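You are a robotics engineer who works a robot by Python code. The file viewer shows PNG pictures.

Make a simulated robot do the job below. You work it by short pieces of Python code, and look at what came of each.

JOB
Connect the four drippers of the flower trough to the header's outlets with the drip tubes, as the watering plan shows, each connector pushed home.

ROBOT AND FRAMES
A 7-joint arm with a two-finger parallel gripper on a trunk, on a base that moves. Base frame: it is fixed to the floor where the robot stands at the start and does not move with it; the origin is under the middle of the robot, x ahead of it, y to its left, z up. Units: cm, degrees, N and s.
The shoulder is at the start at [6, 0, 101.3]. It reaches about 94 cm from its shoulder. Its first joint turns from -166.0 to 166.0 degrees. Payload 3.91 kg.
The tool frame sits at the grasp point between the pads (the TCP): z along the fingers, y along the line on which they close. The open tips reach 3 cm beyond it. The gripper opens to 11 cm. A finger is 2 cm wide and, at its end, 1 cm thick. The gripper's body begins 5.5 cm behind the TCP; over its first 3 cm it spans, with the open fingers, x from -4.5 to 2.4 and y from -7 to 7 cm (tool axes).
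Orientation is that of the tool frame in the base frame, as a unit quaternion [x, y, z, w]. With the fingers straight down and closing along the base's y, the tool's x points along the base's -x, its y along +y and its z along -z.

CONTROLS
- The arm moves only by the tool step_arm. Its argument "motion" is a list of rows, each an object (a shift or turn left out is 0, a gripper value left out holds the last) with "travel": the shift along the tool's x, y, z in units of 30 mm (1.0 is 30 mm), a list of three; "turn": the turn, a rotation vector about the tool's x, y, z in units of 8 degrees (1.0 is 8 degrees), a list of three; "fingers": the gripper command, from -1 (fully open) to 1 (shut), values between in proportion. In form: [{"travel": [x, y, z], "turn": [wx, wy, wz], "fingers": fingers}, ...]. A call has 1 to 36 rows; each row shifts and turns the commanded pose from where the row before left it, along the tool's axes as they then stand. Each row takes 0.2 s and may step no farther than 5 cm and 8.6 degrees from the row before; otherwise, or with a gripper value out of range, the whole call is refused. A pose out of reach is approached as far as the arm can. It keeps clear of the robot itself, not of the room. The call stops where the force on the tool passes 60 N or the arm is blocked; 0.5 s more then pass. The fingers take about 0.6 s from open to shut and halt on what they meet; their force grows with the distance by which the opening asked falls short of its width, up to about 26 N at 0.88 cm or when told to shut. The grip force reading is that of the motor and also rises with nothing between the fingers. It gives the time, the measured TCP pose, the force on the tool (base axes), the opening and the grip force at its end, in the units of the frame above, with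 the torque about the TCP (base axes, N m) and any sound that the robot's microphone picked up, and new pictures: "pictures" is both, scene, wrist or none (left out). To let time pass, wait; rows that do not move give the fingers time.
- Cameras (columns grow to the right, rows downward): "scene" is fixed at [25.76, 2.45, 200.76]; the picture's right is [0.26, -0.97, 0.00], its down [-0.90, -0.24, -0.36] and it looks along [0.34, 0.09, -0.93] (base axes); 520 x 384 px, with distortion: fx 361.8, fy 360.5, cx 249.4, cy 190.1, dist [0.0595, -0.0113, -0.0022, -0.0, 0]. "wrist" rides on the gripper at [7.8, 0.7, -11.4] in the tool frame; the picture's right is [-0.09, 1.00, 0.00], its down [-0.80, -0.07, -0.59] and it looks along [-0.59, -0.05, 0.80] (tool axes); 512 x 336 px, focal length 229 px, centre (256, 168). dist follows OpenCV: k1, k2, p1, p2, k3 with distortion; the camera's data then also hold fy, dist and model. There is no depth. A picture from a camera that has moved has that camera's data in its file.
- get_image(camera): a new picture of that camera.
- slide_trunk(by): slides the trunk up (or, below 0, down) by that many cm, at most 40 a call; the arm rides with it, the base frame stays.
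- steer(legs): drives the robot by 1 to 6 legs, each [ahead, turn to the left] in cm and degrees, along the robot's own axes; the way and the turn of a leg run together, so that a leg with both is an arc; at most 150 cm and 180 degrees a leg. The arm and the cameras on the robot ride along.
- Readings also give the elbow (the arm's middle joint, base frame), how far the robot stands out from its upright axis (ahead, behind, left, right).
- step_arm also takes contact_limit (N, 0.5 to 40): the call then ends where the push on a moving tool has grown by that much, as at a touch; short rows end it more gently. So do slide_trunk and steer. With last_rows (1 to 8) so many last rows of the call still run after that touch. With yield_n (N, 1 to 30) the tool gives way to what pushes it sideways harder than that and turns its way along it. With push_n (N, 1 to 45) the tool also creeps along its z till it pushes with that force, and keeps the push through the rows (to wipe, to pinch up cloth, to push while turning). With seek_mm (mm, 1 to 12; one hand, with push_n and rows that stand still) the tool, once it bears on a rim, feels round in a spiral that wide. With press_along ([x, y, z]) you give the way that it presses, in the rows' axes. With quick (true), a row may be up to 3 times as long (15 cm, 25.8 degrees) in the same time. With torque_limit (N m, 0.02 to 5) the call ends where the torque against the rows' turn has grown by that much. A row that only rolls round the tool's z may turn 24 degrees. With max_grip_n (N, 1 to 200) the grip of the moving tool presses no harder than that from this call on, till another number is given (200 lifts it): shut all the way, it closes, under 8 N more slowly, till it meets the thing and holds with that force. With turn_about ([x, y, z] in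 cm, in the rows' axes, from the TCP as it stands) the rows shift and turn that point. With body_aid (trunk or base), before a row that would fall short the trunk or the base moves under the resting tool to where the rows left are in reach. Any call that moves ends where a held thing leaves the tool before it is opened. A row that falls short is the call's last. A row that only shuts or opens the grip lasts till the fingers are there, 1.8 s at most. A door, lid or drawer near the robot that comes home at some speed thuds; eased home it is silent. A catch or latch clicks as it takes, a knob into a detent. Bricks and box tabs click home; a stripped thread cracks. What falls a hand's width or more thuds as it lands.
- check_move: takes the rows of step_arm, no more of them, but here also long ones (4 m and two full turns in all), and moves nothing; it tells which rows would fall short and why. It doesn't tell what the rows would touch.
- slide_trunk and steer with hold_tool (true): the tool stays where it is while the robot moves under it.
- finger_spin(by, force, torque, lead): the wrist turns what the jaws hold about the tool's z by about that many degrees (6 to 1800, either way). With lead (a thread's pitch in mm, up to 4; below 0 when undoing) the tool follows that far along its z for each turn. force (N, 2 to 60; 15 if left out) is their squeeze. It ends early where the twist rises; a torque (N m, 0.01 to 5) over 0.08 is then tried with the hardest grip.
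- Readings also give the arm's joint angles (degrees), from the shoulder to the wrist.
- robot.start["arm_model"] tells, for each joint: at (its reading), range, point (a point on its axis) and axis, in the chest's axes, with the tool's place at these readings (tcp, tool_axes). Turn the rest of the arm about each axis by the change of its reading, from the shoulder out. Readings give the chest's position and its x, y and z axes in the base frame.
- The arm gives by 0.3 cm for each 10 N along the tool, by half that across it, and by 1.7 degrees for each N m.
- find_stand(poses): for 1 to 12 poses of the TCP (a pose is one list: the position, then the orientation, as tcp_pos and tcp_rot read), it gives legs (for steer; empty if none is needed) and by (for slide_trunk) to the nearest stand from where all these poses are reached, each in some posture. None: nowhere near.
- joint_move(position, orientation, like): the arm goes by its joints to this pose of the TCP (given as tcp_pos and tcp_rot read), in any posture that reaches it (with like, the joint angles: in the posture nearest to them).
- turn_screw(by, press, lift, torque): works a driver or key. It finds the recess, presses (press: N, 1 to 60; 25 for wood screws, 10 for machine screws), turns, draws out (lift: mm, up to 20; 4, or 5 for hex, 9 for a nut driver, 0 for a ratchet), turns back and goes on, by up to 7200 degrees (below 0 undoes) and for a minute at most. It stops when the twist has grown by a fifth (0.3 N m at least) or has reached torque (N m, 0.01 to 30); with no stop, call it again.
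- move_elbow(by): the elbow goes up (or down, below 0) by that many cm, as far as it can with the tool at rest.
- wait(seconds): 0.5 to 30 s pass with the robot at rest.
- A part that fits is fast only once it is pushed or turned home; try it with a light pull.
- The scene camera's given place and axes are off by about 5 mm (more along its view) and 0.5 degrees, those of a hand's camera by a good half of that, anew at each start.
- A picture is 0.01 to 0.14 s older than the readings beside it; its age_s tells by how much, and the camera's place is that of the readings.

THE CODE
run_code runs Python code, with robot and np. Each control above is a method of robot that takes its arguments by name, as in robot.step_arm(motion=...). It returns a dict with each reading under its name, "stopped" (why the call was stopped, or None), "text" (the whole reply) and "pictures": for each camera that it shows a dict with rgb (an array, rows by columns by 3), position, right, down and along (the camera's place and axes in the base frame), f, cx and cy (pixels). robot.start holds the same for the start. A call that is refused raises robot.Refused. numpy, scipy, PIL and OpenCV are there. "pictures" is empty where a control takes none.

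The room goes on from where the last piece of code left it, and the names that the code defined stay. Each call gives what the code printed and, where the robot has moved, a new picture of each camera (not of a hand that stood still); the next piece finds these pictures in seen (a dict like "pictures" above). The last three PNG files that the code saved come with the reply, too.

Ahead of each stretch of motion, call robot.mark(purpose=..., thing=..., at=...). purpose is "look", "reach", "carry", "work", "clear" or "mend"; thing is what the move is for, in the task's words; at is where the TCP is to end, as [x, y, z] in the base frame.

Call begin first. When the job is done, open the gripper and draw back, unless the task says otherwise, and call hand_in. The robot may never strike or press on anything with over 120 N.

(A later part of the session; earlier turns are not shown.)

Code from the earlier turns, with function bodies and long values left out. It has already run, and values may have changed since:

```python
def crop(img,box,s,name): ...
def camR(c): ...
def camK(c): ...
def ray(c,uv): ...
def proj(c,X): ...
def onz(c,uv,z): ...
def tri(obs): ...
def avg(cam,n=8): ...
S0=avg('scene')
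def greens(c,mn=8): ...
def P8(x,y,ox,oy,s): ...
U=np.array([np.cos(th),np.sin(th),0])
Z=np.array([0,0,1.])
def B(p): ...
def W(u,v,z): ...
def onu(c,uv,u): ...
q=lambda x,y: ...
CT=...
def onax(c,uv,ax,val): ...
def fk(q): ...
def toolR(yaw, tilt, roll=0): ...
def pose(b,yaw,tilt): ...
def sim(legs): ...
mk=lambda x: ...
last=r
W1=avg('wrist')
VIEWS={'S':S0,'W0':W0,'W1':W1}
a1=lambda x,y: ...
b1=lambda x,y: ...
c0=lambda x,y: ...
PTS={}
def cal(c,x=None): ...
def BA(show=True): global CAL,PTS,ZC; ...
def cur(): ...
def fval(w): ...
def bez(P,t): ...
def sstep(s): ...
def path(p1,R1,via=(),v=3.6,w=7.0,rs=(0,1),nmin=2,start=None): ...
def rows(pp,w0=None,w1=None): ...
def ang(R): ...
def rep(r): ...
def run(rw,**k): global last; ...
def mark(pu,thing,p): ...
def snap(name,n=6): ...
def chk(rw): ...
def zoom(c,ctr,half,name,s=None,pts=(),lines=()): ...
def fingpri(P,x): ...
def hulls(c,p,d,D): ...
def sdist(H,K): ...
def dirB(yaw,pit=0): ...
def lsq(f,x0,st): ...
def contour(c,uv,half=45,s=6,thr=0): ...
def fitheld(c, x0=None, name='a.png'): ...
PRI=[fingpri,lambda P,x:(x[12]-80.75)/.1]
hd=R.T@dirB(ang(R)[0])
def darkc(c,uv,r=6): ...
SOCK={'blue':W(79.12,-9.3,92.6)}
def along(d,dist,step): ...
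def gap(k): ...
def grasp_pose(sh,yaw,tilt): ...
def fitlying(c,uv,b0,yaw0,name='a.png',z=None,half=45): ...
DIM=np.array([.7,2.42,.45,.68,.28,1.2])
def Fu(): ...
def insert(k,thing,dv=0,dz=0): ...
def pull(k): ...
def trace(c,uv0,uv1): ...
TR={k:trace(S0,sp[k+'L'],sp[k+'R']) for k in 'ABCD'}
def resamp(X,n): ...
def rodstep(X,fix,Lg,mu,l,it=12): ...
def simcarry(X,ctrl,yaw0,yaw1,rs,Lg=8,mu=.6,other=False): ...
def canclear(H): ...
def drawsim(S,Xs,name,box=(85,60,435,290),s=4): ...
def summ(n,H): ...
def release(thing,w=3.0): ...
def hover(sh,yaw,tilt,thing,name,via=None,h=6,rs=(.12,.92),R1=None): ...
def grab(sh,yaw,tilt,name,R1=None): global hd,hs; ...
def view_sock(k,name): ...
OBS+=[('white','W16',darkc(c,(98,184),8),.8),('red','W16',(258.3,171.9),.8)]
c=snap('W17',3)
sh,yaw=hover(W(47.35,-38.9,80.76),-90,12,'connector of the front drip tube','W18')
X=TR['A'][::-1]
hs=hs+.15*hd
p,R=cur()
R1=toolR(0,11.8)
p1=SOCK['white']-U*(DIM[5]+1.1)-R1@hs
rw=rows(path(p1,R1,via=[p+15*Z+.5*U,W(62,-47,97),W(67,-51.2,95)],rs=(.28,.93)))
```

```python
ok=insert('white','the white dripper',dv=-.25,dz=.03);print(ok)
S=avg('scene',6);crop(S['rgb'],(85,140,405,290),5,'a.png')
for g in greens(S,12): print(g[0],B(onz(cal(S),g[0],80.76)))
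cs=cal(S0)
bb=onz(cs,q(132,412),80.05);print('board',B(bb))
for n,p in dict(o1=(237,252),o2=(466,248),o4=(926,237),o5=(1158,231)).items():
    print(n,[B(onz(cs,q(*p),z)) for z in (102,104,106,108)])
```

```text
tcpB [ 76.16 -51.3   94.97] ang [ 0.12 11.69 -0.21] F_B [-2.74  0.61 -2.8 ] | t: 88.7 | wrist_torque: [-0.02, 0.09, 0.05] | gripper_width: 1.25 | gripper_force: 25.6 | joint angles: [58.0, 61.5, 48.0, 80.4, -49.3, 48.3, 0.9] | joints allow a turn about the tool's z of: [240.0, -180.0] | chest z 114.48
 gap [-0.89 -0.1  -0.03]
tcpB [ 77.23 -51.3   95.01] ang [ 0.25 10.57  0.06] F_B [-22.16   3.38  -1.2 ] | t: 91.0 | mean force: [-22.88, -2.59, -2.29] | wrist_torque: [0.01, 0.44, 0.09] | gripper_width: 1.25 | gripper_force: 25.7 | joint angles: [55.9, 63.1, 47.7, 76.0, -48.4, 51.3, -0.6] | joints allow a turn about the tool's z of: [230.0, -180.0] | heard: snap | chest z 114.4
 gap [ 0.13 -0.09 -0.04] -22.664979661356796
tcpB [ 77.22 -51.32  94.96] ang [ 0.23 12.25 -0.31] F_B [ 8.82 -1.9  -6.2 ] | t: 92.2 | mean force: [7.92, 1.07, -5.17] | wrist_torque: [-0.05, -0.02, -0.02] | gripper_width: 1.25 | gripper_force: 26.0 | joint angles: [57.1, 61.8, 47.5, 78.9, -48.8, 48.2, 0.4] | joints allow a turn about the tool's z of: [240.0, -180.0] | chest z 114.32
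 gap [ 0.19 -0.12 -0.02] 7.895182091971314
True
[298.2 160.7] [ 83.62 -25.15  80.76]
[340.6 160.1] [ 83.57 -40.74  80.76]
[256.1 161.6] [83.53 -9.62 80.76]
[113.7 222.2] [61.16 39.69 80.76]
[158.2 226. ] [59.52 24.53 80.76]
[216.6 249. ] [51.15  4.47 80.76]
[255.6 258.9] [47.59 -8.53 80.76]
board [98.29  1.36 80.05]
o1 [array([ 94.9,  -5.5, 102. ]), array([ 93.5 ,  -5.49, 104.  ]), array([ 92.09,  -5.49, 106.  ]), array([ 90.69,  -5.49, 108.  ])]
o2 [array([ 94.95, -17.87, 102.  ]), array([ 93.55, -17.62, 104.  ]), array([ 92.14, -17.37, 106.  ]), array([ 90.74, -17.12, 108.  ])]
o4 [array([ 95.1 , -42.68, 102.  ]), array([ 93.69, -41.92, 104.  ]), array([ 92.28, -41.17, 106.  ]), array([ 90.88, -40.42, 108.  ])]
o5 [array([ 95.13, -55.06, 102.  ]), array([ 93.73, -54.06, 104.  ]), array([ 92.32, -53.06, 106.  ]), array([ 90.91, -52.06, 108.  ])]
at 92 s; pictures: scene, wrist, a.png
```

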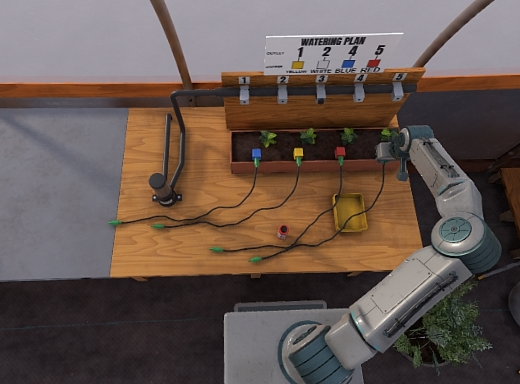

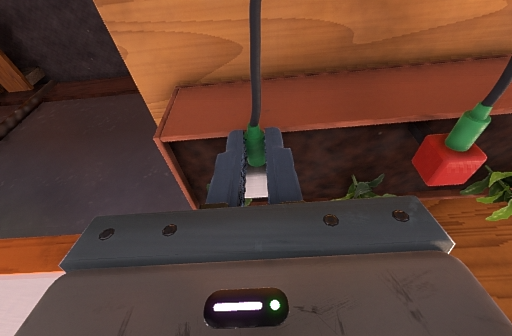

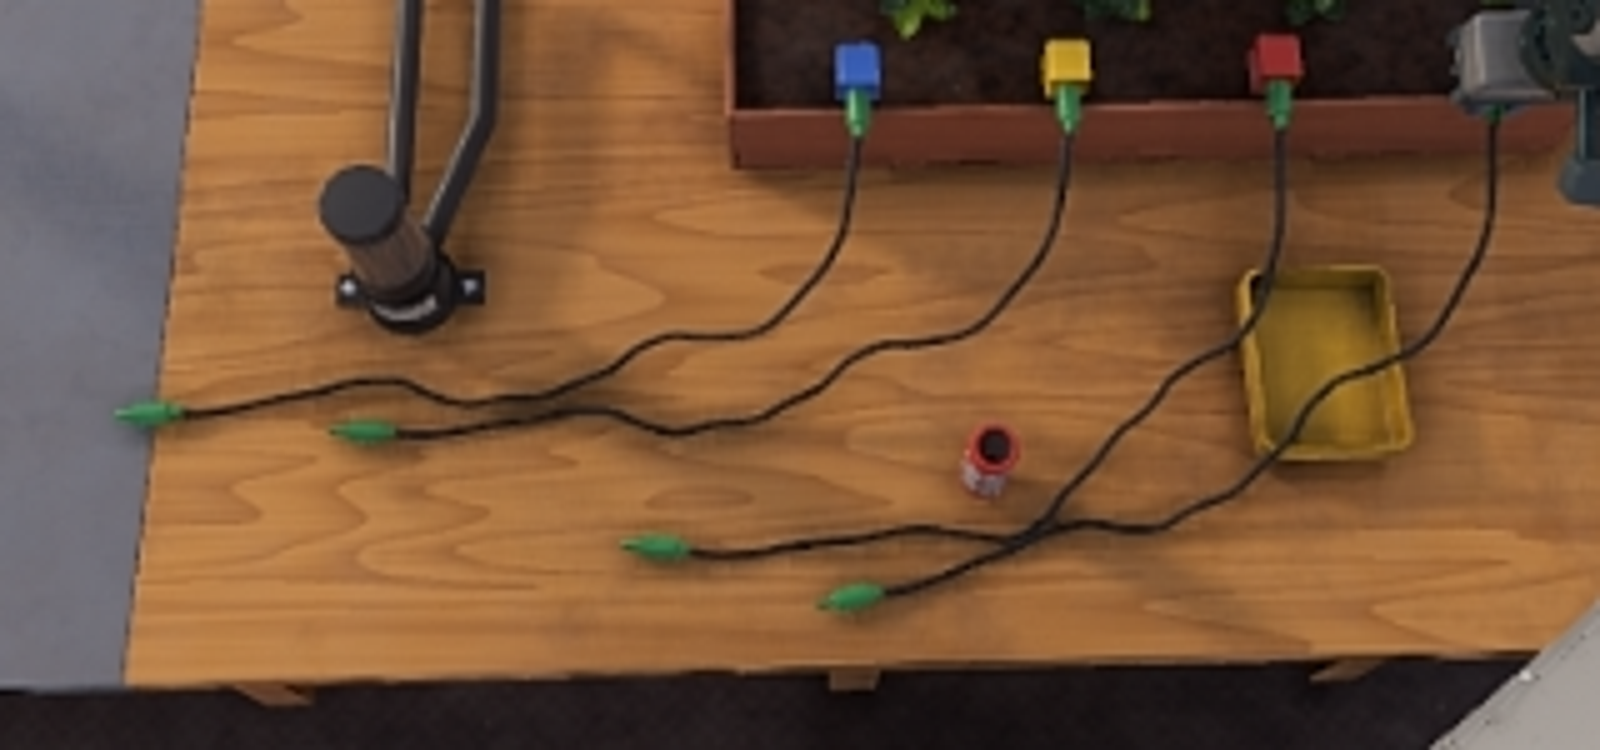

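```python
zoom(W1,(40,287),25,'b.png',pts=proj(cal(W1),[W(92.7,-53.5,105.3)]))
def init(Lg,mu):
    o={}
    X=TR['A'][::-1];o['A']=simcarry(X,[X[0]+(0,0,14),(62,-46,94),(68,-51.2,92.6),(78,-51.2,92.6)],-90,0,(.3,.85),Lg,mu)[-1][::-1]
    X=TR['B'][::-1];o['B']=simcarry(X,[X[0]+(0,0,12),(72,-50,92.6),(71,-37.3,92.6),(78,-37.3,92.6)],-90,0,(.1,.56),Lg,mu)[-1][::-1]
    o['C']=simcarry(TR['C'][::-1],[(63.5,-24,87),(70,-23.3,92.6),(78,-23.3,92.6)],-90,0,(.25,.9),Lg,mu)[-1][::-1]
    o['D']=simcarry(TR['D'][::-1],[(70,-15,90),(71,-9.3,92.6),(78,-9.3,92.6)],-82,0,(.15,.85),Lg,mu)[-1][::-1]
    return o
INI={(a,b):init(a,b) for a,b in ((14,.3),(19,.6))}
OV=dict(A=-17.5,B=-53.5,C=-5.5,D=-41.5)
def test(k,rel,mid,rs,y0=90):
    res=[];fin=[]
    for (Lg,mu),o in INI.items():
        X=o[k];H=simcarry(X,[X[0]+rel]+mid+[(88,OV[k],105.3)],y0,0,rs,Lg,mu,other=True);H+=simcarry(H[-1],[(91.5,OV[k],105.3)],0,0,(0,1),Lg,mu,other=True)
        Y=H[-1];res.append((tuple(None if a is None else float(a) for a in canclear(H)),Y[Y[:,0].argmin()].round(0).tolist(),round(max(np.linalg.norm(h[0]-h[-1]) for h in H))));fin.append(Y)
    print(k,rel,mid,rs,res);return fin
F=[]
for rel,mid,rs in (((0,0,25),[(70,-17.5,107)],(.2,.85)),((-2,-4,38),[(62,-17.5,112),(76,-17.5,105.3)],(.3,.85)),((-2,-8,40),[(56,-20,116),(76,-17.5,105.3)],(.3,.85))): f=test('A',rel,mid,rs,103)
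F+=f
for rel,mid,rs in (((0,-5,30),[(52,-50,112),(72,-53.5,105.3)],(.3,.85)),((-2,0,38),[(50,-40,118),(72,-53.5,105.3)],(.3,.85)),((-3,-10,25),[(46,-45,108),(70,-53.5,105.3)],(.4,.85))): f=test('B',rel,mid,rs)
F+=f
for rel,mid,rs in (((-3,-4,28),[(60,-5,108),(76,-5.5,105.3)],(.3,.9)),((-3,0,32),[(72,12,110),(80,-5.5,105.3)],(.5,.98)),((-3,-2,32),[(76,8,112),(82,-5.5,105.3)],(.6,.98))): f=test('C',rel,mid,rs)
F+=f
for rel,mid,rs in (((-3,-8,32),[(62,-20,115),(74,-41.5,106)],(.3,.9)),((-3,-8,36),[(72,5,118),(78,-41.5,112),(78,-41.5,105.3)],(.5,.95))): f=test('D',rel,mid,rs)
F+=f
drawsim(S,[(Y,(255,255,255) if i%2 else (255,0,0)) for i,Y in enumerate(F)],'a.png')
```

```text
b.png origin 15 262 scale 18
A (0, 0, 25) [(70, -17.5, 107)] (0.2, 0.85) [((1.3, None), [67.0, -39.0, 88.0], 56), ((2.7, None), [65.0, -37.0, 93.0], 57)]
A (-2, -4, 38) [(62, -17.5, 112), (76, -17.5, 105.3)] (0.3, 0.85) [((2.4, None), [67.0, -39.0, 88.0], 56), ((2.9, None), [65.0, -37.0, 93.0], 57)]
A (-2, -8, 40) [(56, -20, 116), (76, -17.5, 105.3)] (0.3, 0.85) [((2.4, None), [67.0, -39.0, 88.0], 56), ((2.9, None), [65.0, -37.0, 93.0], 57)]
B (0, -5, 30) [(52, -50, 112), (72, -53.5, 105.3)] (0.3, 0.85) [((1.5, None), [65.0, -46.0, 85.0], 52), ((1.9, None), [61.0, -49.0, 93.0], 52)]
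B (-2, 0, 38) [(50, -40, 118), (72, -53.5, 105.3)] (0.3, 0.85) [((0.2, 81.3), [65.0, -46.0, 85.0], 52), ((1.7, None), [61.0, -49.0, 93.0], 52)]
B (-3, -10, 25) [(46, -45, 108), (70, -53.5, 105.3)] (0.4, 0.85) [((1.6, None), [65.0, -46.0, 85.0], 52), ((2.0, None), [61.0, -49.0, 93.0], 52)]
C (-3, -4, 28) [(60, -5, 108), (76, -5.5, 105.3)] (0.3, 0.9) [((0.0, 84.8), [65.0, -14.0, 85.0], 54), ((0.0, 89.0), [62.0, -11.0, 92.0], 54)]
C (-3, 0, 32) [(72, 12, 110), (80, -5.5, 105.3)] (0.5, 0.98) [((3.3, None), [65.0, -14.0, 85.0], 54), ((2.4, None), [62.0, -11.0, 92.0], 54)]
C (-3, -2, 32) [(76, 8, 112), (82, -5.5, 105.3)] (0.6, 0.98) [((3.6, None), [65.0, -14.0, 85.0], 54), ((2.2, None), [62.0, -11.0, 92.0], 54)]
D (-3, -8, 32) [(62, -20, 115), (74, -41.5, 106)] (0.3, 0.9) [((0.0, 86.9), [67.0, -21.0, 87.0], 54), ((0.3, 88.9), [64.0, -23.0, 92.0], 54)]
D (-3, -8, 36) [(72, 5, 118), (78, -41.5, 112), (78, -41.5, 105.3)] (0.5, 0.95) [((0.8, None), [67.0, -21.0, 87.0], 54), ((2.5, None), [64.0, -23.0, 92.0], 54)]
at 92 s; pictures: b.png, a.png
```

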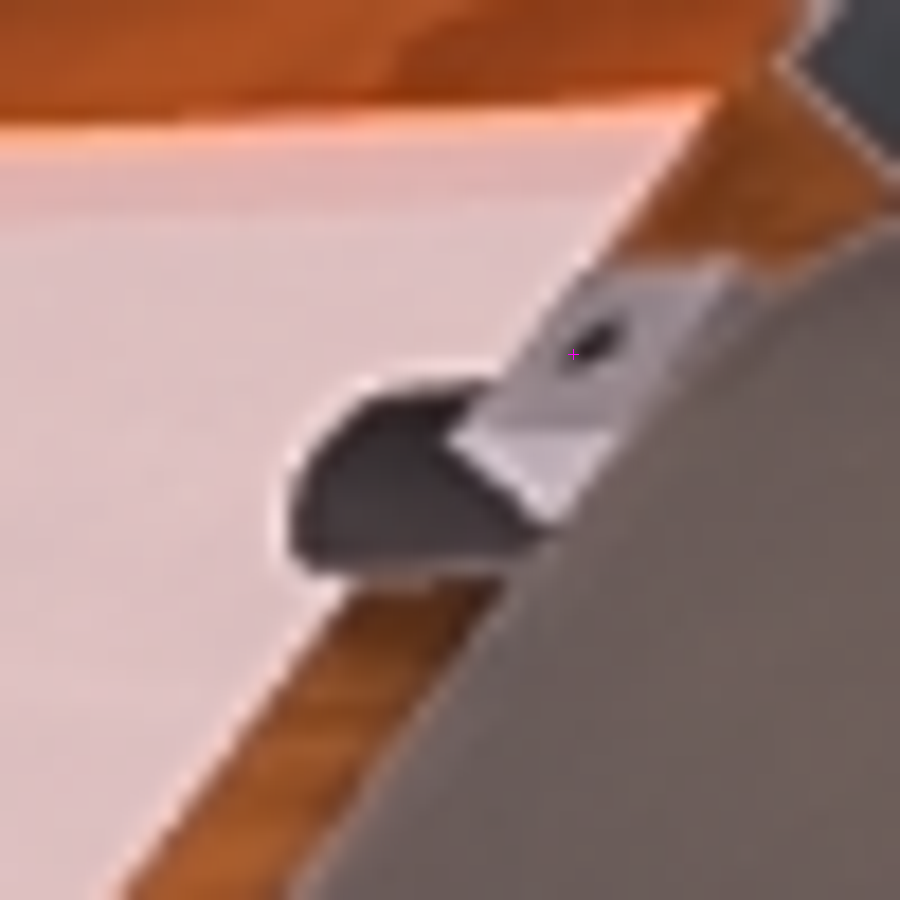

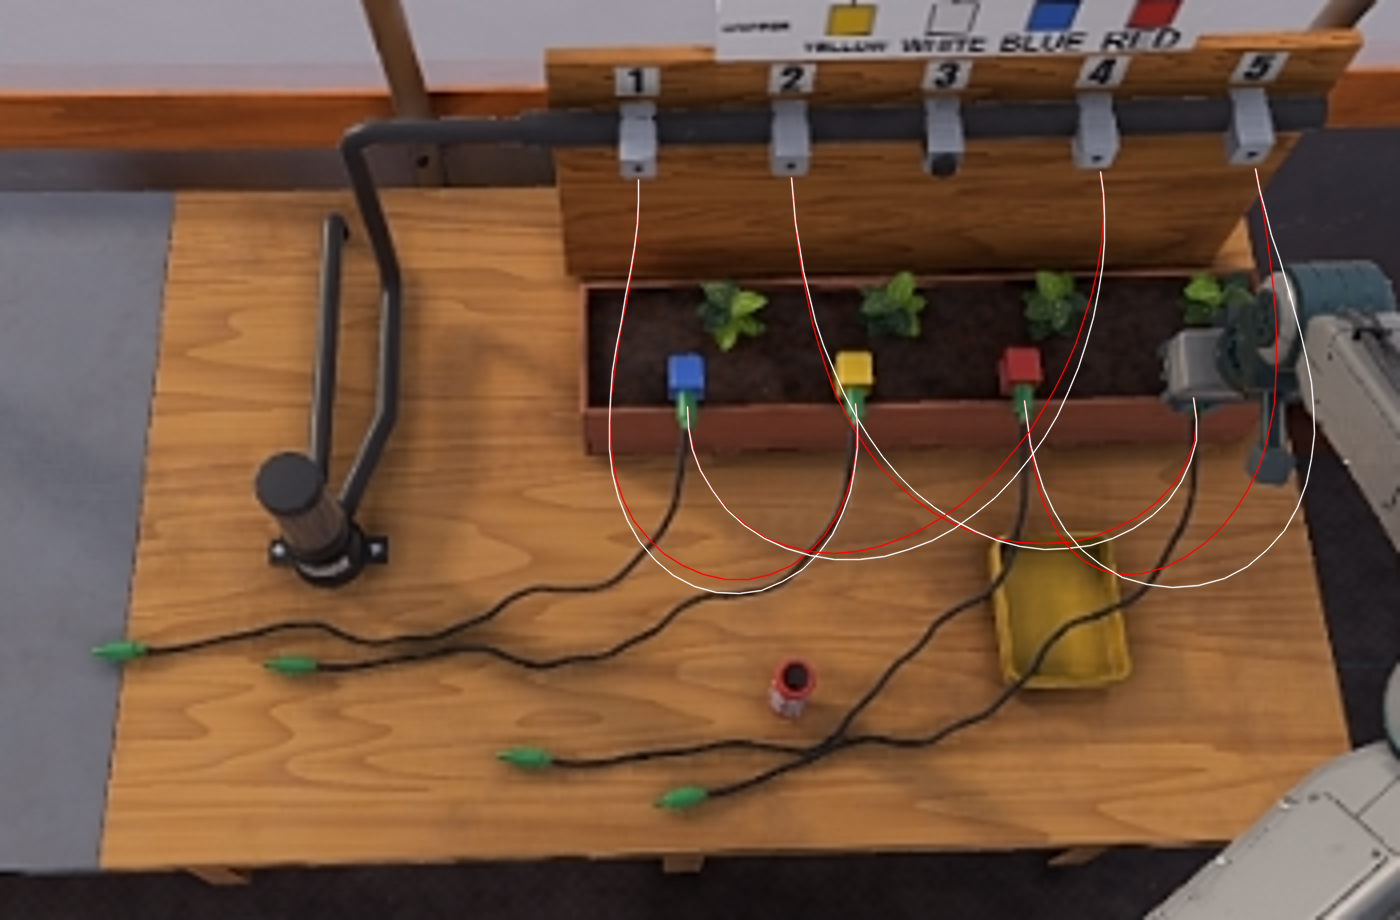

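```python
OBS+=[('o5','W1',P8(594,342,15,262,18),.5),('o5','S',q(1158,231),.4)];BA(['o5'])
release('connector in the white dripper')
sh,yaw=hover(W(47.6,-8.5,80.76)+1.3*dirB(104),104,20,'loose connector of the white dripper tube','W21',h=7,via=[W(58,-28,103)])
```

```text
rms 0.48626108690538195 cal [ 0.39 -0.07 -0.48  0.47  0.11 -0.56 -0.03 -0.17  0.08  0.18  0.35  0.27] sd [0.48 0.46 0.23 0.22 0.22 0.11 0.04 0.13 0.09 0.1  0.07 0.1  0.11] ZC 80.81744425017119
o5 [ 93.   -53.58 104.97] [0.33 0.19 0.24]
tcpB [ 77.08 -51.21  95.02] ang [-0.01 12.13 -0.38] F_B [-0.41  1.06 -0.1 ] | t: 92.9 | wrist_torque: [-0.01, 0.0, 0.0] | gripper_width: 2.97 | gripper_force: 0.1 | joint angles: [57.0, 61.7, 47.5, 78.9, -48.7, 48.3, 0.4] | joints allow a turn about the tool's z of: [240.0, -180.0] | chest z 114.45
22
every row is in reach
tcpB [ 48.34 -12.    90.02] ang [104.09  20.17   0.21] F_B [-0.8   0.13  0.3 ] | t: 97.6 | wrist_torque: [-0.02, -0.01, 0.02] | gripper_width: 2.97 | gripper_force: 0.1 | joint angles: [50.9, 59.5, 61.5, 141.6, -76.9, 30.9, -30.6] | joints allow a turn about the tool's z of: [340.0, -140.0] | chest z 114.45
err [-0.13 -0.02  0.24]
lying [ 47.12  -7.02 102.1 ] 0.5169980261341087
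a.png origin 218 71 scale 12
at 98 s; pictures: scene, wrist, a.png
```

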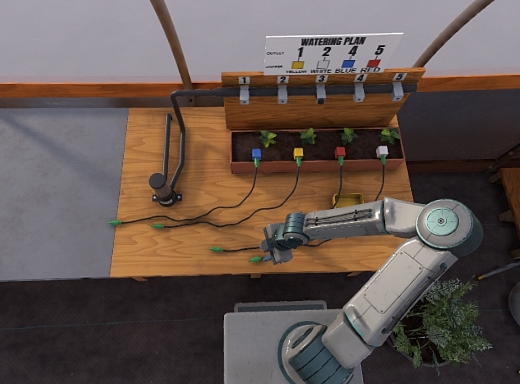

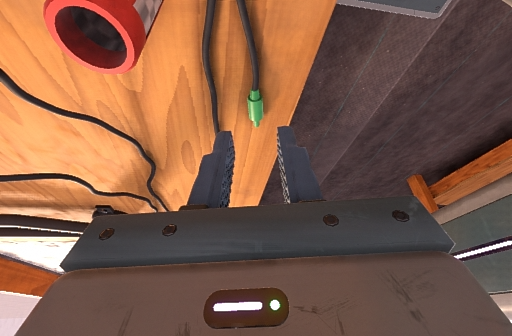

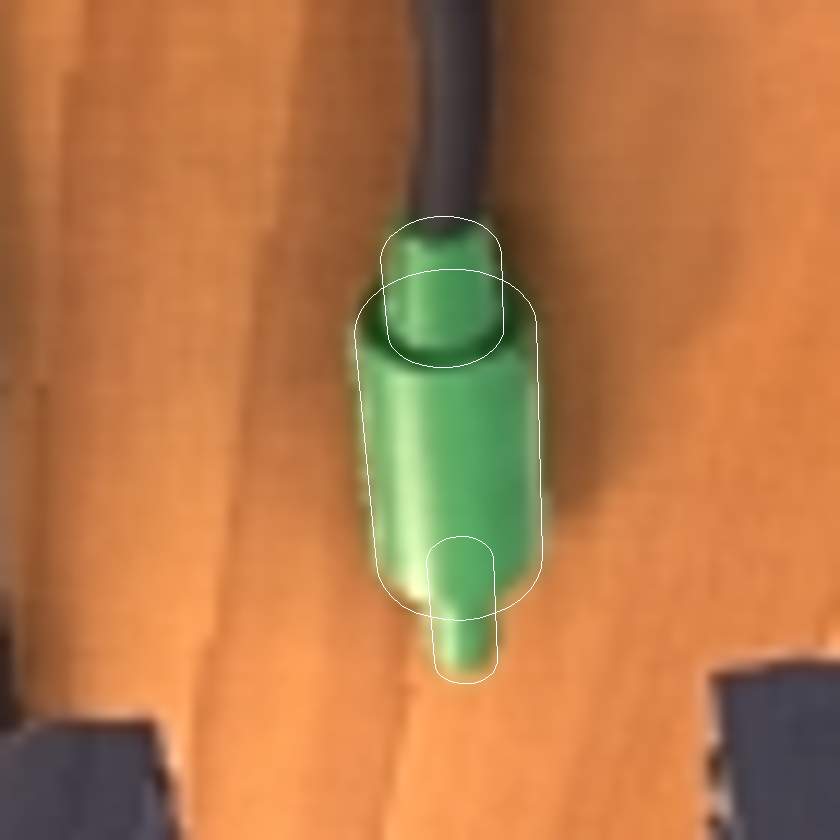

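```python
grab(sh,yaw,20,'W22');print('elbow',B(np.array(last['elbow'])))
def prof(k,rel,mid,rs,y0=90):
    for (Lg,mu),o in INI.items():
        X=o[k];H=simcarry(X,[X[0]+rel]+mid+[(87,OV[k],105)],y0,0,rs,Lg,mu,other=True)
        print('  ',Lg,[float(canclear(H[i:i+5])[0]) for i in range(0,len(H),5)],round(max(np.linalg.norm(h[0]-h[-1]) for h in H),1),'zmax',round(max(h[0,2] for h in H)))
for rel,mid,rs in (((0,-4,30),[(58,-17.5,112),(76,-17.5,105)],(.3,.85)),((0,-8,28),[(50,-22,114),(76,-17.5,105)],(.25,.8)),((0,-6,32),[(52,-20,116),(76,-17.5,105)],(.1,.7))):
    print(rel,mid,rs);prof('A',rel,mid,rs,103)
```

```text
tcpB [47.75 -9.62 83.21] ang [102.25  20.42  -0.12] F_B [0.11 0.38 0.4 ] | t: 99.4 | wrist_torque: [0.02, -0.02, 0.01] | gripper_width: 2.97 | gripper_force: 0.0 | joint angles: [40.5, 67.5, 50.4, 139.5, -102.6, 27.4, -6.7] | joints allow a turn about the tool's z of: [190.0, -230.0] | chest z 114.45
err [ 0.11 -0.18  0.01]
tcpB [47.66 -9.38 83.15] ang [102.25  20.42  -0.12] F_B [-0.12  0.66  0.  ] | t: 100.0 | wrist_torque: [-0.01, 0.0, 0.0] | gripper_width: 1.27 | gripper_force: 25.8 | joint angles: [40.3, 67.5, 50.5, 139.5, -102.6, 27.5, -6.5] | joints allow a turn about the tool's z of: [190.0, -230.0] | chest z 114.45
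hs [-1.44  0.    3.09] [-0.94  0.    0.35]
a.png origin 222 113 scale 12
elbow [ 49.03 -41.76 126.7 ]
(0, -4, 30) [(58, -17.5, 112), (76, -17.5, 105)] (0.3, 0.85)
   14 [2.4, 2.4, 2.6, 2.5, 2.4, 3.2, 4.6, 7.0, 9.1, 10.7, 11.7, 11.9, 11.4, 10.6, 9.9, 9.6, 9.6, 9.9, 11.1, 12.6, 14.1] 56.2 zmax 108
   19 [2.9, 3.4, 3.7, 3.8, 4.1, 5.5, 7.5, 10.2, 12.6, 14.4, 15.6, 16.0, 15.6, 14.7, 13.8, 12.8, 12.0, 11.9, 12.2, 12.9, 13.9] 56.5 zmax 108
(0, -8, 28) [(50, -22, 114), (76, -17.5, 105)] (0.25, 0.8)
   14 [2.4, 2.6, 3.1, 3.4, 3.5, 4.5, 6.7, 9.2, 11.5, 13.3, 14.3, 14.1, 13.1, 11.9, 10.6, 9.6, 9.2, 9.3, 10.0, 11.2, 12.7, 14.1] 56.2 zmax 108
   19 [2.9, 3.6, 4.1, 4.4, 4.9, 6.4, 9.1, 11.8, 14.2, 16.2, 17.5, 17.8, 17.0, 15.9, 14.5, 13.2, 12.2, 12.1, 12.1, 12.4, 13.1, 13.9] 56.5 zmax 108
(0, -6, 32) [(52, -20, 116), (76, -17.5, 105)] (0.1, 0.7)
   14 [2.4, 2.5, 2.8, 3.8, 4.6, 6.1, 8.1, 10.0, 11.8, 13.1, 13.9, 13.6, 12.6, 11.3, 10.0, 9.5, 9.4, 9.4, 9.8, 10.7, 12.1, 13.7] 56.2 zmax 109
   19 [2.9, 3.5, 3.9, 5.0, 6.4, 8.4, 10.7, 12.9, 15.0, 16.6, 17.6, 17.4, 16.5, 15.2, 13.8, 13.1, 12.6, 12.3, 12.2, 12.3, 12.8, 13.7] 56.5 zmax 109
at 100 s; pictures: scene, wrist, a.png
```

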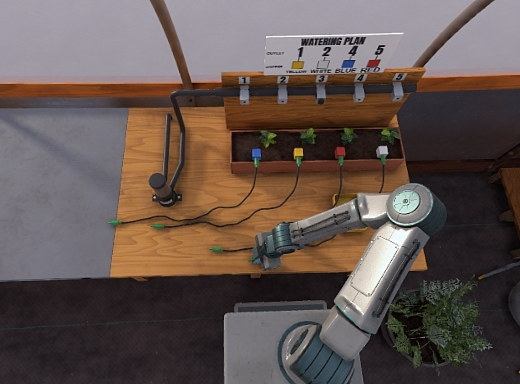

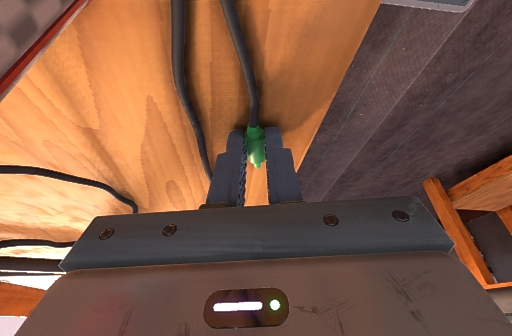

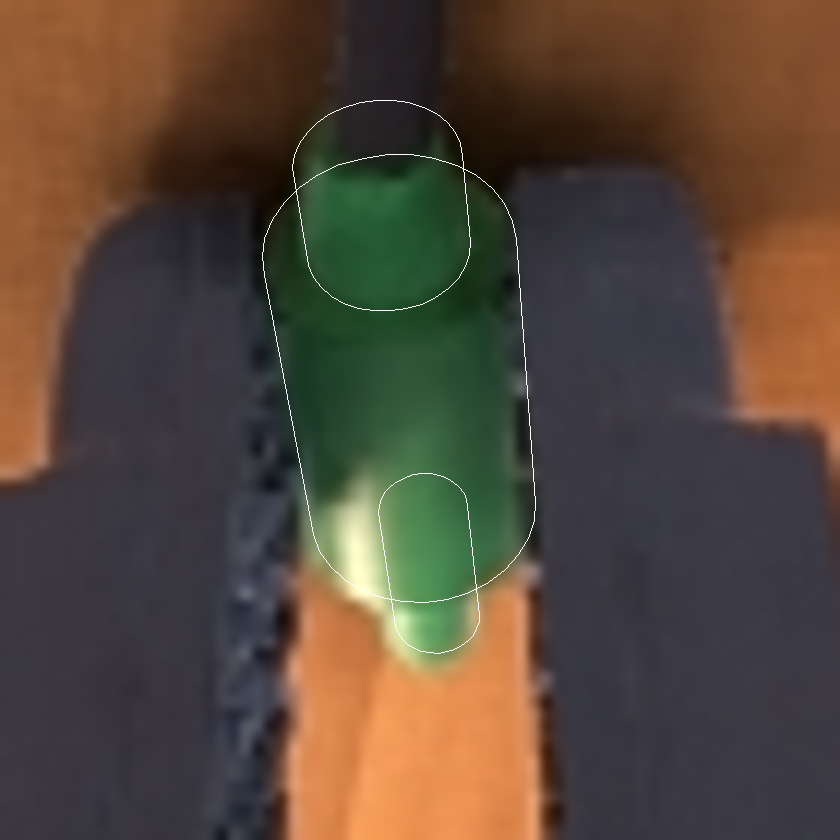

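```python
hs=hs+.18*hd
for n,v in (('o1',-5.5),('o2',-17.5),('o4',-41.55),('o5',-53.55)): SOCK[n]=W(92.9,v,105.0)
def carry(k,thing,via,rs,g=1.2):
    tilt=np.degrees(np.arctan2(hd[2],-hd[0]));R1=toolR(0,tilt);p1=SOCK[k]-U*(DIM[5]+g)-R1@hs
    rw=rows(path(p1,R1,via=via,rs=rs));print(len(rw));t=robot.check_move(motion=rw[:36])['text'];print(t);assert 'every row' in t
    mark('carry','drip tube connector to '+thing,p1);run(rw)
p,R=cur()
carry('o2','outlet 2',[p+W(1,-4,31),W(55,-19,116.5),W(74,-17.5,107.4)],(.15,.75),g=2.2)
view_sock('o2','W23')
```

```text
27
every row is in reach
tcpB [ 86.94 -17.45 107.53] ang [ 0.03 20.33 -0.3 ] F_B [-0.5  -0.27 -0.1 ] | t: 105.9 | wrist_torque: [0.02, -0.01, 0.04] | gripper_width: 1.27 | gripper_force: 26.1 | joint angles: [24.6, 50.5, 48.4, 77.4, -50.5, 51.5, 34.0] | joints allow a turn about the tool's z of: [200.0, -210.0] | chest z 114.3
a.png origin 222 125 scale 12
gap [-3.35  0.04  0.14]
expected px on axis [[259.84 178.86]] dark (np.float64(258.30673725637183), np.float64(179.0911731634183))
at 106 s; pictures: scene, wrist, a.png
```

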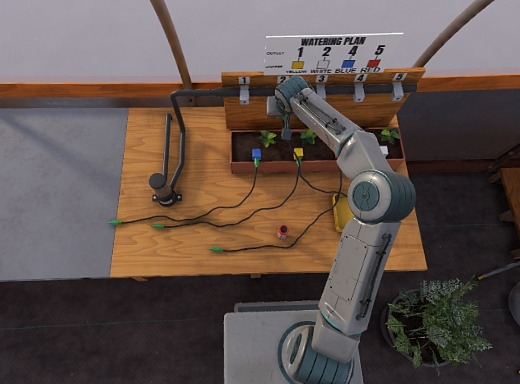

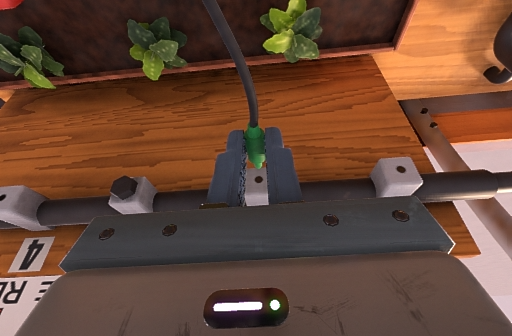

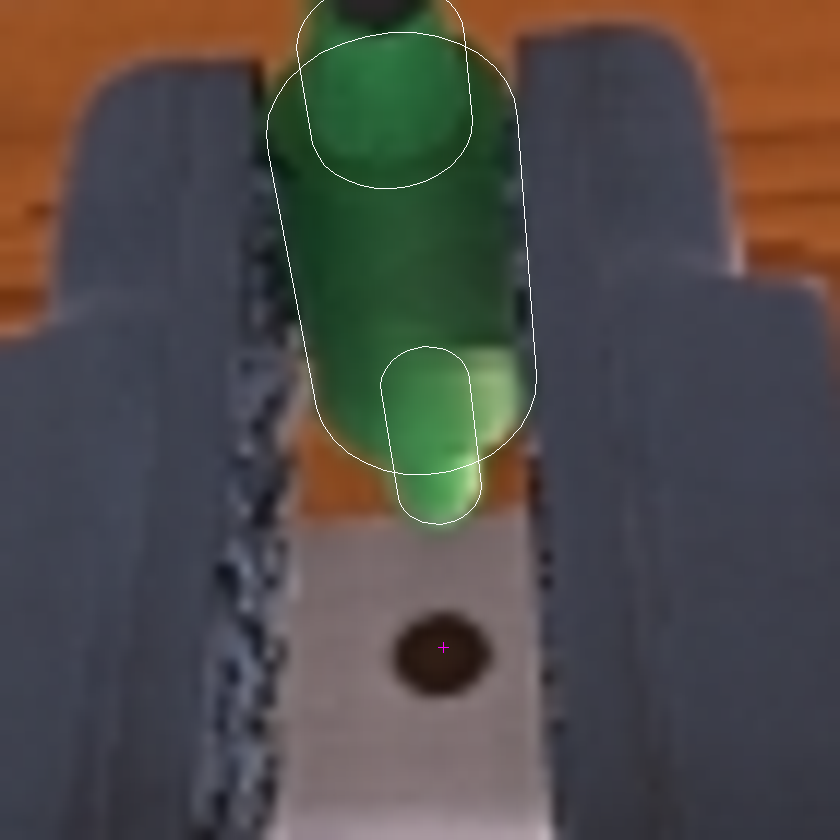

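```python
c=VIEWS['W23'];u1=darkc(c,(401,170),7);print(u1)
OBS+=[('o2','W23',(258.3,179.1),.7),('o1','W23',u1,.7),('o4','W23',(2,197),1.5),('o1','S',q(237,252),.4),('o2','S',q(466,248),.4),('o4','S',q(926,237),.4)]
def rowpri(P,x):
    d=(P['o5']-P['o1'])/4
    return np.r_[(P['o2']-P['o1']-d)/.03,(P['o4']-P['o1']-3*d)/.03,d[2]/.02,d@U/.03]
PRI.append(rowpri);BA(['o1','o2','o4','o5'])
p,R=cur()
print('shoulder',B(p+R@hs))
```

```text
(np.float64(400.6125), np.float64(168.9772634584013))
rms 0.49124912866516873 cal [ 0.35 -0.13 -0.5   0.44  0.12 -0.57 -0.03 -0.18  0.07  0.16  0.35  0.26] sd [0.43 0.47 0.2  0.22 0.2  0.1  0.04 0.12 0.09 0.09 0.06 0.09 0.12] ZC 80.82557732688285
o1 [ 92.87  -5.45 105.05] [0.13 0.12 0.15]
o2 [ 92.89 -17.47 105.05] [0.14 0.08 0.15]
o4 [ 92.95 -41.5  105.04] [0.18 0.1  0.15]
o5 [ 92.96 -53.52 105.04] [0.21 0.14 0.16]
shoulder [ 89.55 -17.46 105.14]
at 106 s; pictures: none, as the robot has not moved
```

```python
for n in ('o1','o2','o4','o5'): SOCK[n]=PTS[n].copy()
def pull(k):
    g0=gap(k)[0]
    run(along(hd,-(.6+.5*(-Fu()+4)/20),.35)+[{},{}]);print(' gap',gap(k),Fu())
    return Fu()>1.5 and gap(k)[0]>g0-.15
ok=insert('o2','outlet 2',dv=-.09,dz=-.03);print(ok)
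```

```text
tcpB [ 89.41 -17.46 107.39] ang [ 0.03 19.86 -0.23] F_B [-3.21  0.44 -1.1 ] | t: 107.8 | wrist_torque: [-0.03, 0.11, -0.02] | gripper_width: 1.27 | gripper_force: 25.9 | joint angles: [21.9, 54.3, 47.8, 69.2, -49.8, 54.8, 30.5] | joints allow a turn about the tool's z of: [200.0, -210.0] | chest z 114.3
 gap [-0.9   0.   -0.08]
tcpB [ 90.41 -17.4  107.52] ang [ 0.08 18.66 -0.53] F_B [-24.69  -0.56  -2.5 ] | t: 109.8 | mean force: [-22.88, -7.52, -2.18] | wrist_torque: [-0.24, 0.68, 0.05] | gripper_width: 1.27 | gripper_force: 25.9 | joint angles: [19.9, 56.8, 47.5, 63.4, -48.9, 58.4, 27.8] | joints allow a turn about the tool's z of: [190.0, -200.0] | heard: snap | chest z 114.35
 gap [ 0.05  0.06 -0.  ] -24.07502244949027
tcpB [ 90.27 -17.48 107.3 ] ang [ 0.15 20.68 -0.37] F_B [ 7.37  1.97 -2.7 ] | t: 111.1 | mean force: [6.03, 3.02, -1.95] | wrist_torque: [0.05, -0.09, 0.04] | gripper_width: 1.27 | gripper_force: 26.3 | joint angles: [21.2, 54.8, 47.2, 67.8, -49.7, 54.4, 29.8] | joints allow a turn about the tool's z of: [190.0, -210.0] | chest z 114.3
 gap [-0.   -0.01 -0.13] 6.641860134363148
True
at 111 s; pictures: scene, wrist
```

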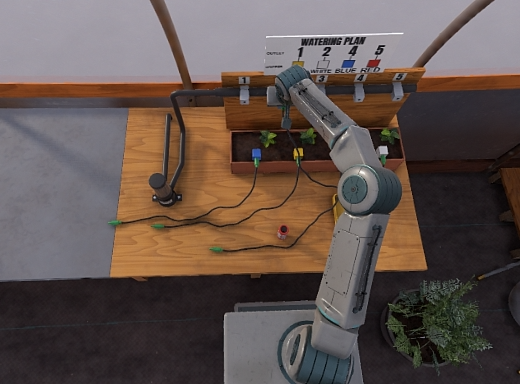

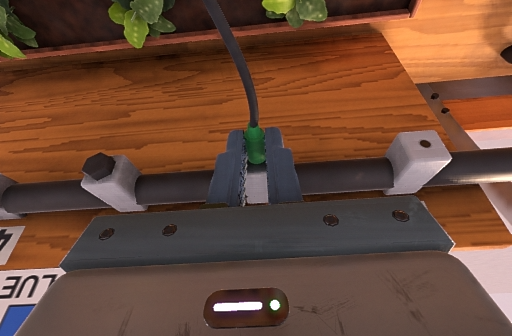

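```python
release('connector in outlet 2')
sh,yaw=hover(W(51.15,4.5,80.76)+1.3*dirB(86),86,30,'loose connector of the red dripper tube','W24',h=6,via=[W(66,-8,110)])
```

```text
tcpB [ 90.21 -17.5  107.33] ang [ 0.15 20.68 -0.37] F_B [ 0.24 -0.59 -0.2 ] | t: 111.8 | wrist_torque: [-0.03, 0.02, -0.03] | gripper_width: 2.96 | gripper_force: 0.1 | joint angles: [21.1, 54.9, 47.1, 67.5, -49.7, 54.5, 29.7] | joints allow a turn about the tool's z of: [190.0, -210.0] | chest z 114.32
18
every row is in reach
tcpB [50.92  0.08 88.64] ang [85.65 29.95  0.33] F_B [-0.84 -0.37 -0.4 ] | t: 115.9 | wrist_torque: [0.02, 0.0, -0.01] | gripper_width: 2.96 | gripper_force: 0.1 | joint angles: [2.9, 42.8, 23.5, 137.2, -59.9, -14.6, -11.0] | joints allow a turn about the tool's z of: [340.0, -180.0] | chest z 114.42
err [0.09 0.14 0.31]
lying [51.22  5.59 86.3 ] 1.4033140541644904
a.png origin 222 71 scale 12
at 116 s; pictures: scene, wrist, a.png
```

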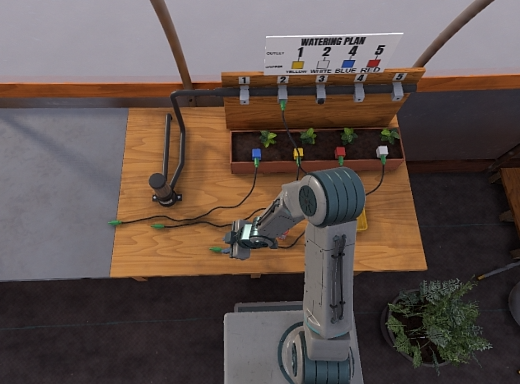

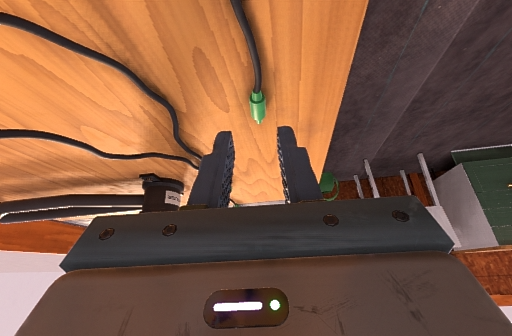

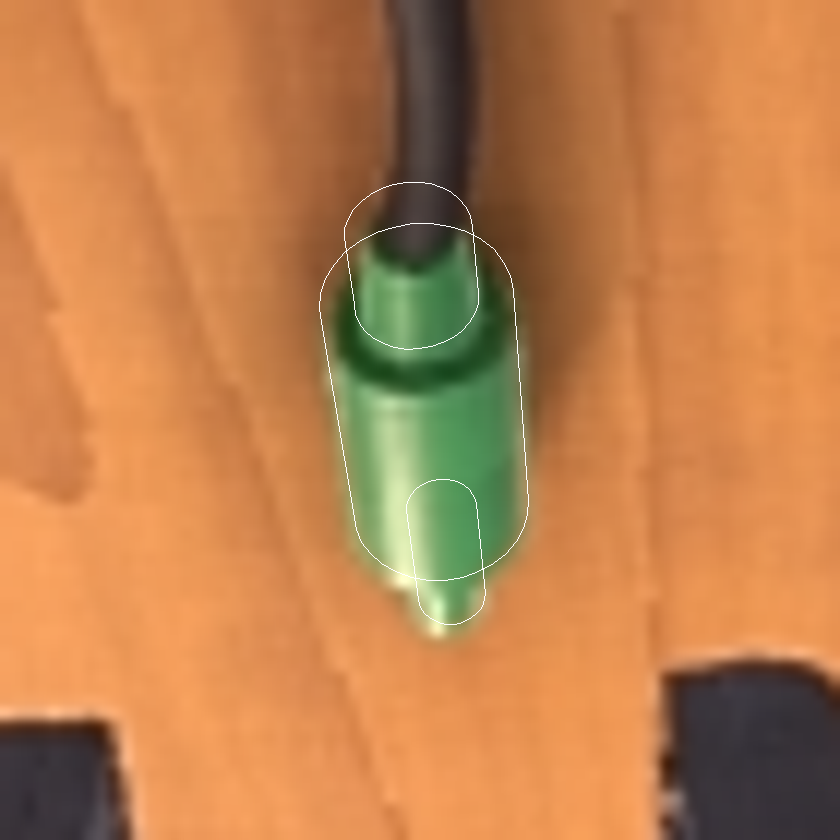

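```python
yaw=85.6;sh=sh+.25*dirB(yaw)
grab(sh+.1*dirB(yaw),yaw,30,'W25');hs=hs-.1*hd
zoom(VIEWS['W25'],(257,148),35,'a.png',lines=hulls(cal(CT),hs,hd,DIM))
for rel,mid,rs in (((0,-6,32),[(50,-30,118),(70,-53.5,105)],(.15,.7)),((0,-8,36),[(50,-25,122),(62,-50,108),(74,-53.5,105)],(.1,.6)),((0,-8,36),[(50,-25,122),(62,-50,108),(74,-53.5,105)],(.3,.85))):
    print(rel,mid,rs);prof('B',rel,mid,rs,86)
```

```text
tcpB [51.09  3.12 83.12] ang [85.68 29.89 -0.18] F_B [-0.34 -0.11 -0.6 ] | t: 117.4 | wrist_torque: [0.01, 0.0, -0.01] | gripper_width: 2.96 | gripper_force: 0.1 | joint angles: [-10.1, 51.2, 14.2, 132.2, -48.3, -22.0, -18.9] | joints allow a turn about the tool's z of: [350.0, -230.0] | chest z 114.42
err [ 0.06  0.04 -0.02]
tcpB [50.9   3.   83.13] ang [85.63 29.84 -0.07] F_B [0.18 0.26 0.8 ] | t: 118.4 | wrist_torque: [0.01, 0.04, 0.02] | gripper_width: 1.24 | gripper_force: 25.9 | joint angles: [-10.1, 51.2, 14.1, 132.4, -48.1, -22.2, -19.1] | joints allow a turn about the tool's z of: [350.0, -230.0] | chest z 114.42
hs [-1.39  0.    3.53] [-0.87  0.    0.5 ]
a.png origin 222 113 scale 12
a.png origin 222 113 scale 12
(0, -6, 32) [(50, -30, 118), (70, -53.5, 105)] (0.15, 0.7)
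   14 [1.7, 1.7, 1.7, 1.7, 1.8, 2.8, 4.2, 5.5, 7.0, 8.7, 10.4, 12.0, 13.5, 14.8, 15.9, 16.8, 17.5, 18.0, 18.3, 18.6, 18.8, 19.0, 19.6, 20.1, 20.5, 20.9, 21.3, 21.7, 22.1, 22.6, 23.0] 52.1 zmax 110
   19 [2.1, 2.5, 3.4, 4.2, 5.0, 5.9, 7.5, 9.4, 11.4, 13.3, 15.1, 16.8, 18.2, 19.2, 19.7, 19.9, 19.9, 19.6, 19.3, 19.0, 18.6, 18.5, 18.7, 19.0, 19.3, 19.6, 20.1, 20.6, 21.3, 21.9, 22.5] 52.3 zmax 110
(0, -8, 36) [(50, -25, 122), (62, -50, 108), (74, -53.5, 105)] (0.1, 0.6)
   14 [1.7, 1.7, 1.7, 1.7, 2.1, 3.4, 4.6, 5.8, 7.0, 8.3, 9.7, 11.0, 12.2, 13.3, 14.1, 14.9, 15.5, 16.0, 16.4, 16.8, 17.8, 18.6, 19.3, 19.8, 20.3, 20.6, 21.0, 21.3, 21.6, 22.0, 22.4, 22.8, 23.1] 52.1 zmax 113
   19 [2.2, 2.6, 3.4, 4.2, 5.4, 6.5, 8.0, 9.7, 11.4, 13.0, 14.4, 15.6, 16.6, 17.3, 17.7, 18.0, 18.1, 17.9, 17.7, 17.7, 18.1, 18.4, 18.7, 18.9, 19.1, 19.3, 19.6, 20.0, 20.5, 21.1, 21.7, 22.3, 22.5] 52.3 zmax 113
(0, -8, 36) [(50, -25, 122), (62, -50, 108), (74, -53.5, 105)] (0.3, 0.85)
   14 [1.7, 1.7, 1.7, 1.6, 1.7, 2.4, 3.2, 4.0, 5.1, 6.8, 9.0, 11.3, 13.4, 15.3, 16.9, 18.2, 19.1, 19.7, 20.2, 20.5, 20.7, 20.9, 21.0, 21.0, 21.1, 21.1, 21.2, 21.3, 21.6, 22.0, 22.4, 22.8, 23.1] 52.1 zmax 113
   19 [2.2, 2.6, 3.4, 4.2, 4.9, 5.6, 6.7, 8.3, 10.3, 12.5, 14.8, 17.0, 19.0, 20.2, 20.8, 21.2, 21.4, 21.5, 21.4, 21.3, 21.0, 20.7, 20.4, 20.2, 20.0, 19.9, 19.9, 20.0, 20.5, 21.1, 21.7, 22.3, 22.5] 52.3 zmax 113
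at 118 s; pictures: scene, wrist, a.png
```

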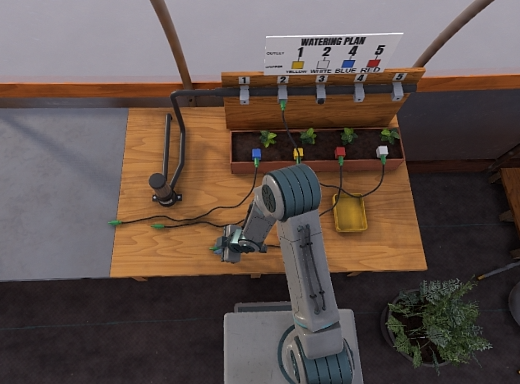

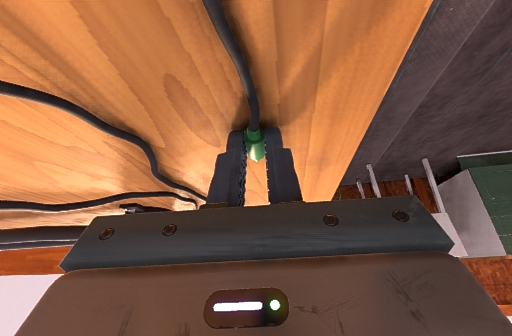

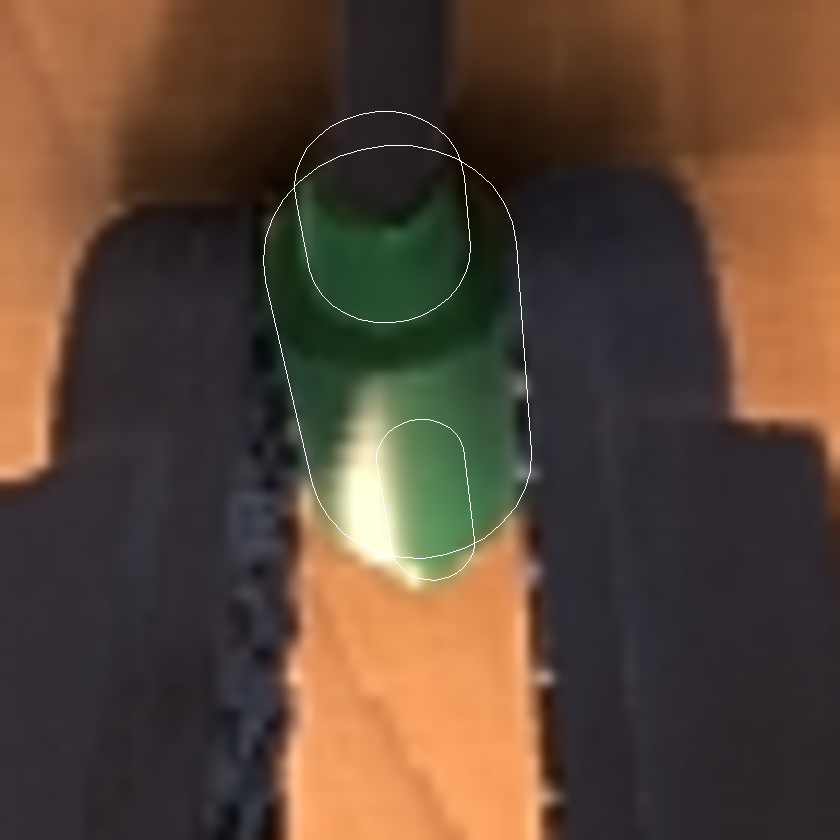

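```python
hs=hs+.12*hd
p,R=cur()
carry('o5','outlet 5',[p+W(-.5,-7,33),W(51,-30,121),W(69,-53.5,107.4)],(.15,.7),g=1.3)
view_sock('o5','W26');print(B(np.array(last['elbow'])))
```

```text
28
every row is in reach
tcpB [ 87.52 -53.48 107.25] ang [ 0.12 29.91  0.29] F_B [-0.8   0.13  0.3 ] | t: 124.7 | wrist_torque: [0.03, -0.01, 0.0] | gripper_width: 1.24 | gripper_force: 26.0 | joint angles: [55.4, 65.9, 62.5, 59.1, -52.0, 51.4, -5.4] | joints allow a turn about the tool's z of: [220.0, -170.0] | chest z 114.32
a.png origin 222 125 scale 12
gap [-2.46  0.06 -0.16]
expected px on axis [[258.6  164.76]] dark (np.float64(258.3502928257687), np.float64(166.87257503660322))
[ 42.77 -47.81 128.35]
at 125 s; pictures: scene, wrist, a.png
```

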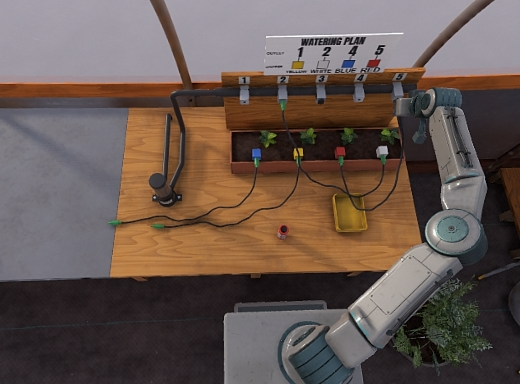

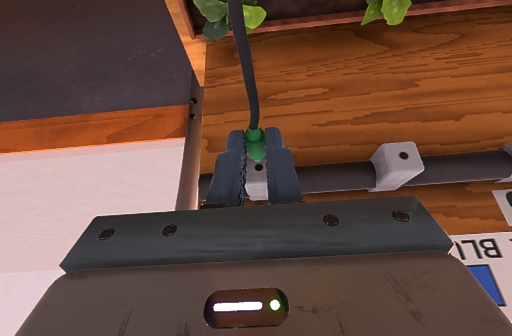

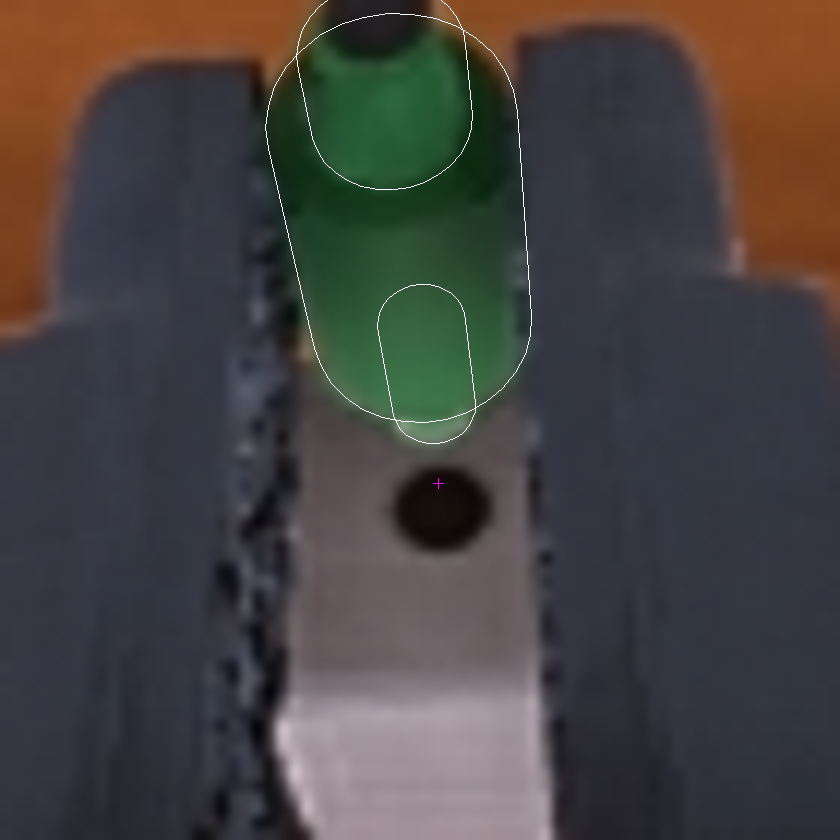

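```python
c=VIEWS['W26'];u4=darkc(c,(403,156),7);print(u4,proj(cal(c),SOCK['o4']))
ok=insert('o5','outlet 5',dv=0,dz=.17);print(ok)
```

```text
(np.float64(403.15379471109753), np.float64(155.19365255273615)) [[402.88 153.28]]
tcpB [ 89.39 -53.62 107.41] ang [ 0.24 29.58  0.31] F_B [-2.83  0.32 -0.3 ] | t: 126.5 | wrist_torque: [-0.05, 0.08, 0.01] | gripper_width: 1.24 | gripper_force: 25.9 | joint angles: [51.5, 68.0, 62.1, 51.8, -51.3, 54.4, -7.9] | joints allow a turn about the tool's z of: [210.0, -170.0] | chest z 114.32
 gap [-0.61 -0.07 -0.02]
tcpB [ 90.34 -53.5  107.43] ang [ 0.37 28.88  0.5 ] F_B [-18.46   4.57  -1.1 ] | t: 128.3 | mean force: [-18.24, -1.52, -2.12] | wrist_torque: [-0.05, 0.39, 0.08] | gripper_width: 1.24 | gripper_force: 26.5 | joint angles: [48.4, 69.8, 61.9, 45.8, -50.8, 57.3, -10.1] | joints allow a turn about the tool's z of: [200.0, -160.0] | heard: snap | chest z 114.31
 gap [ 0.32  0.06 -0.03] -17.91277824661364
tcpB [ 90.23 -53.51 107.34] ang [ 0.12 30.38  0.22] F_B [ 7.72 -1.05 -0.9 ] | t: 129.6 | mean force: [6.9, 0.81, -0.38] | wrist_torque: [0.01, -0.16, -0.08] | gripper_width: 1.24 | gripper_force: 26.6 | joint angles: [50.4, 68.6, 61.7, 49.9, -50.9, 54.1, -8.5] | joints allow a turn about the tool's z of: [210.0, -170.0] | chest z 114.33
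 gap [ 0.27  0.02 -0.04] 6.843428448076932
True
at 130 s; pictures: scene, wrist
```

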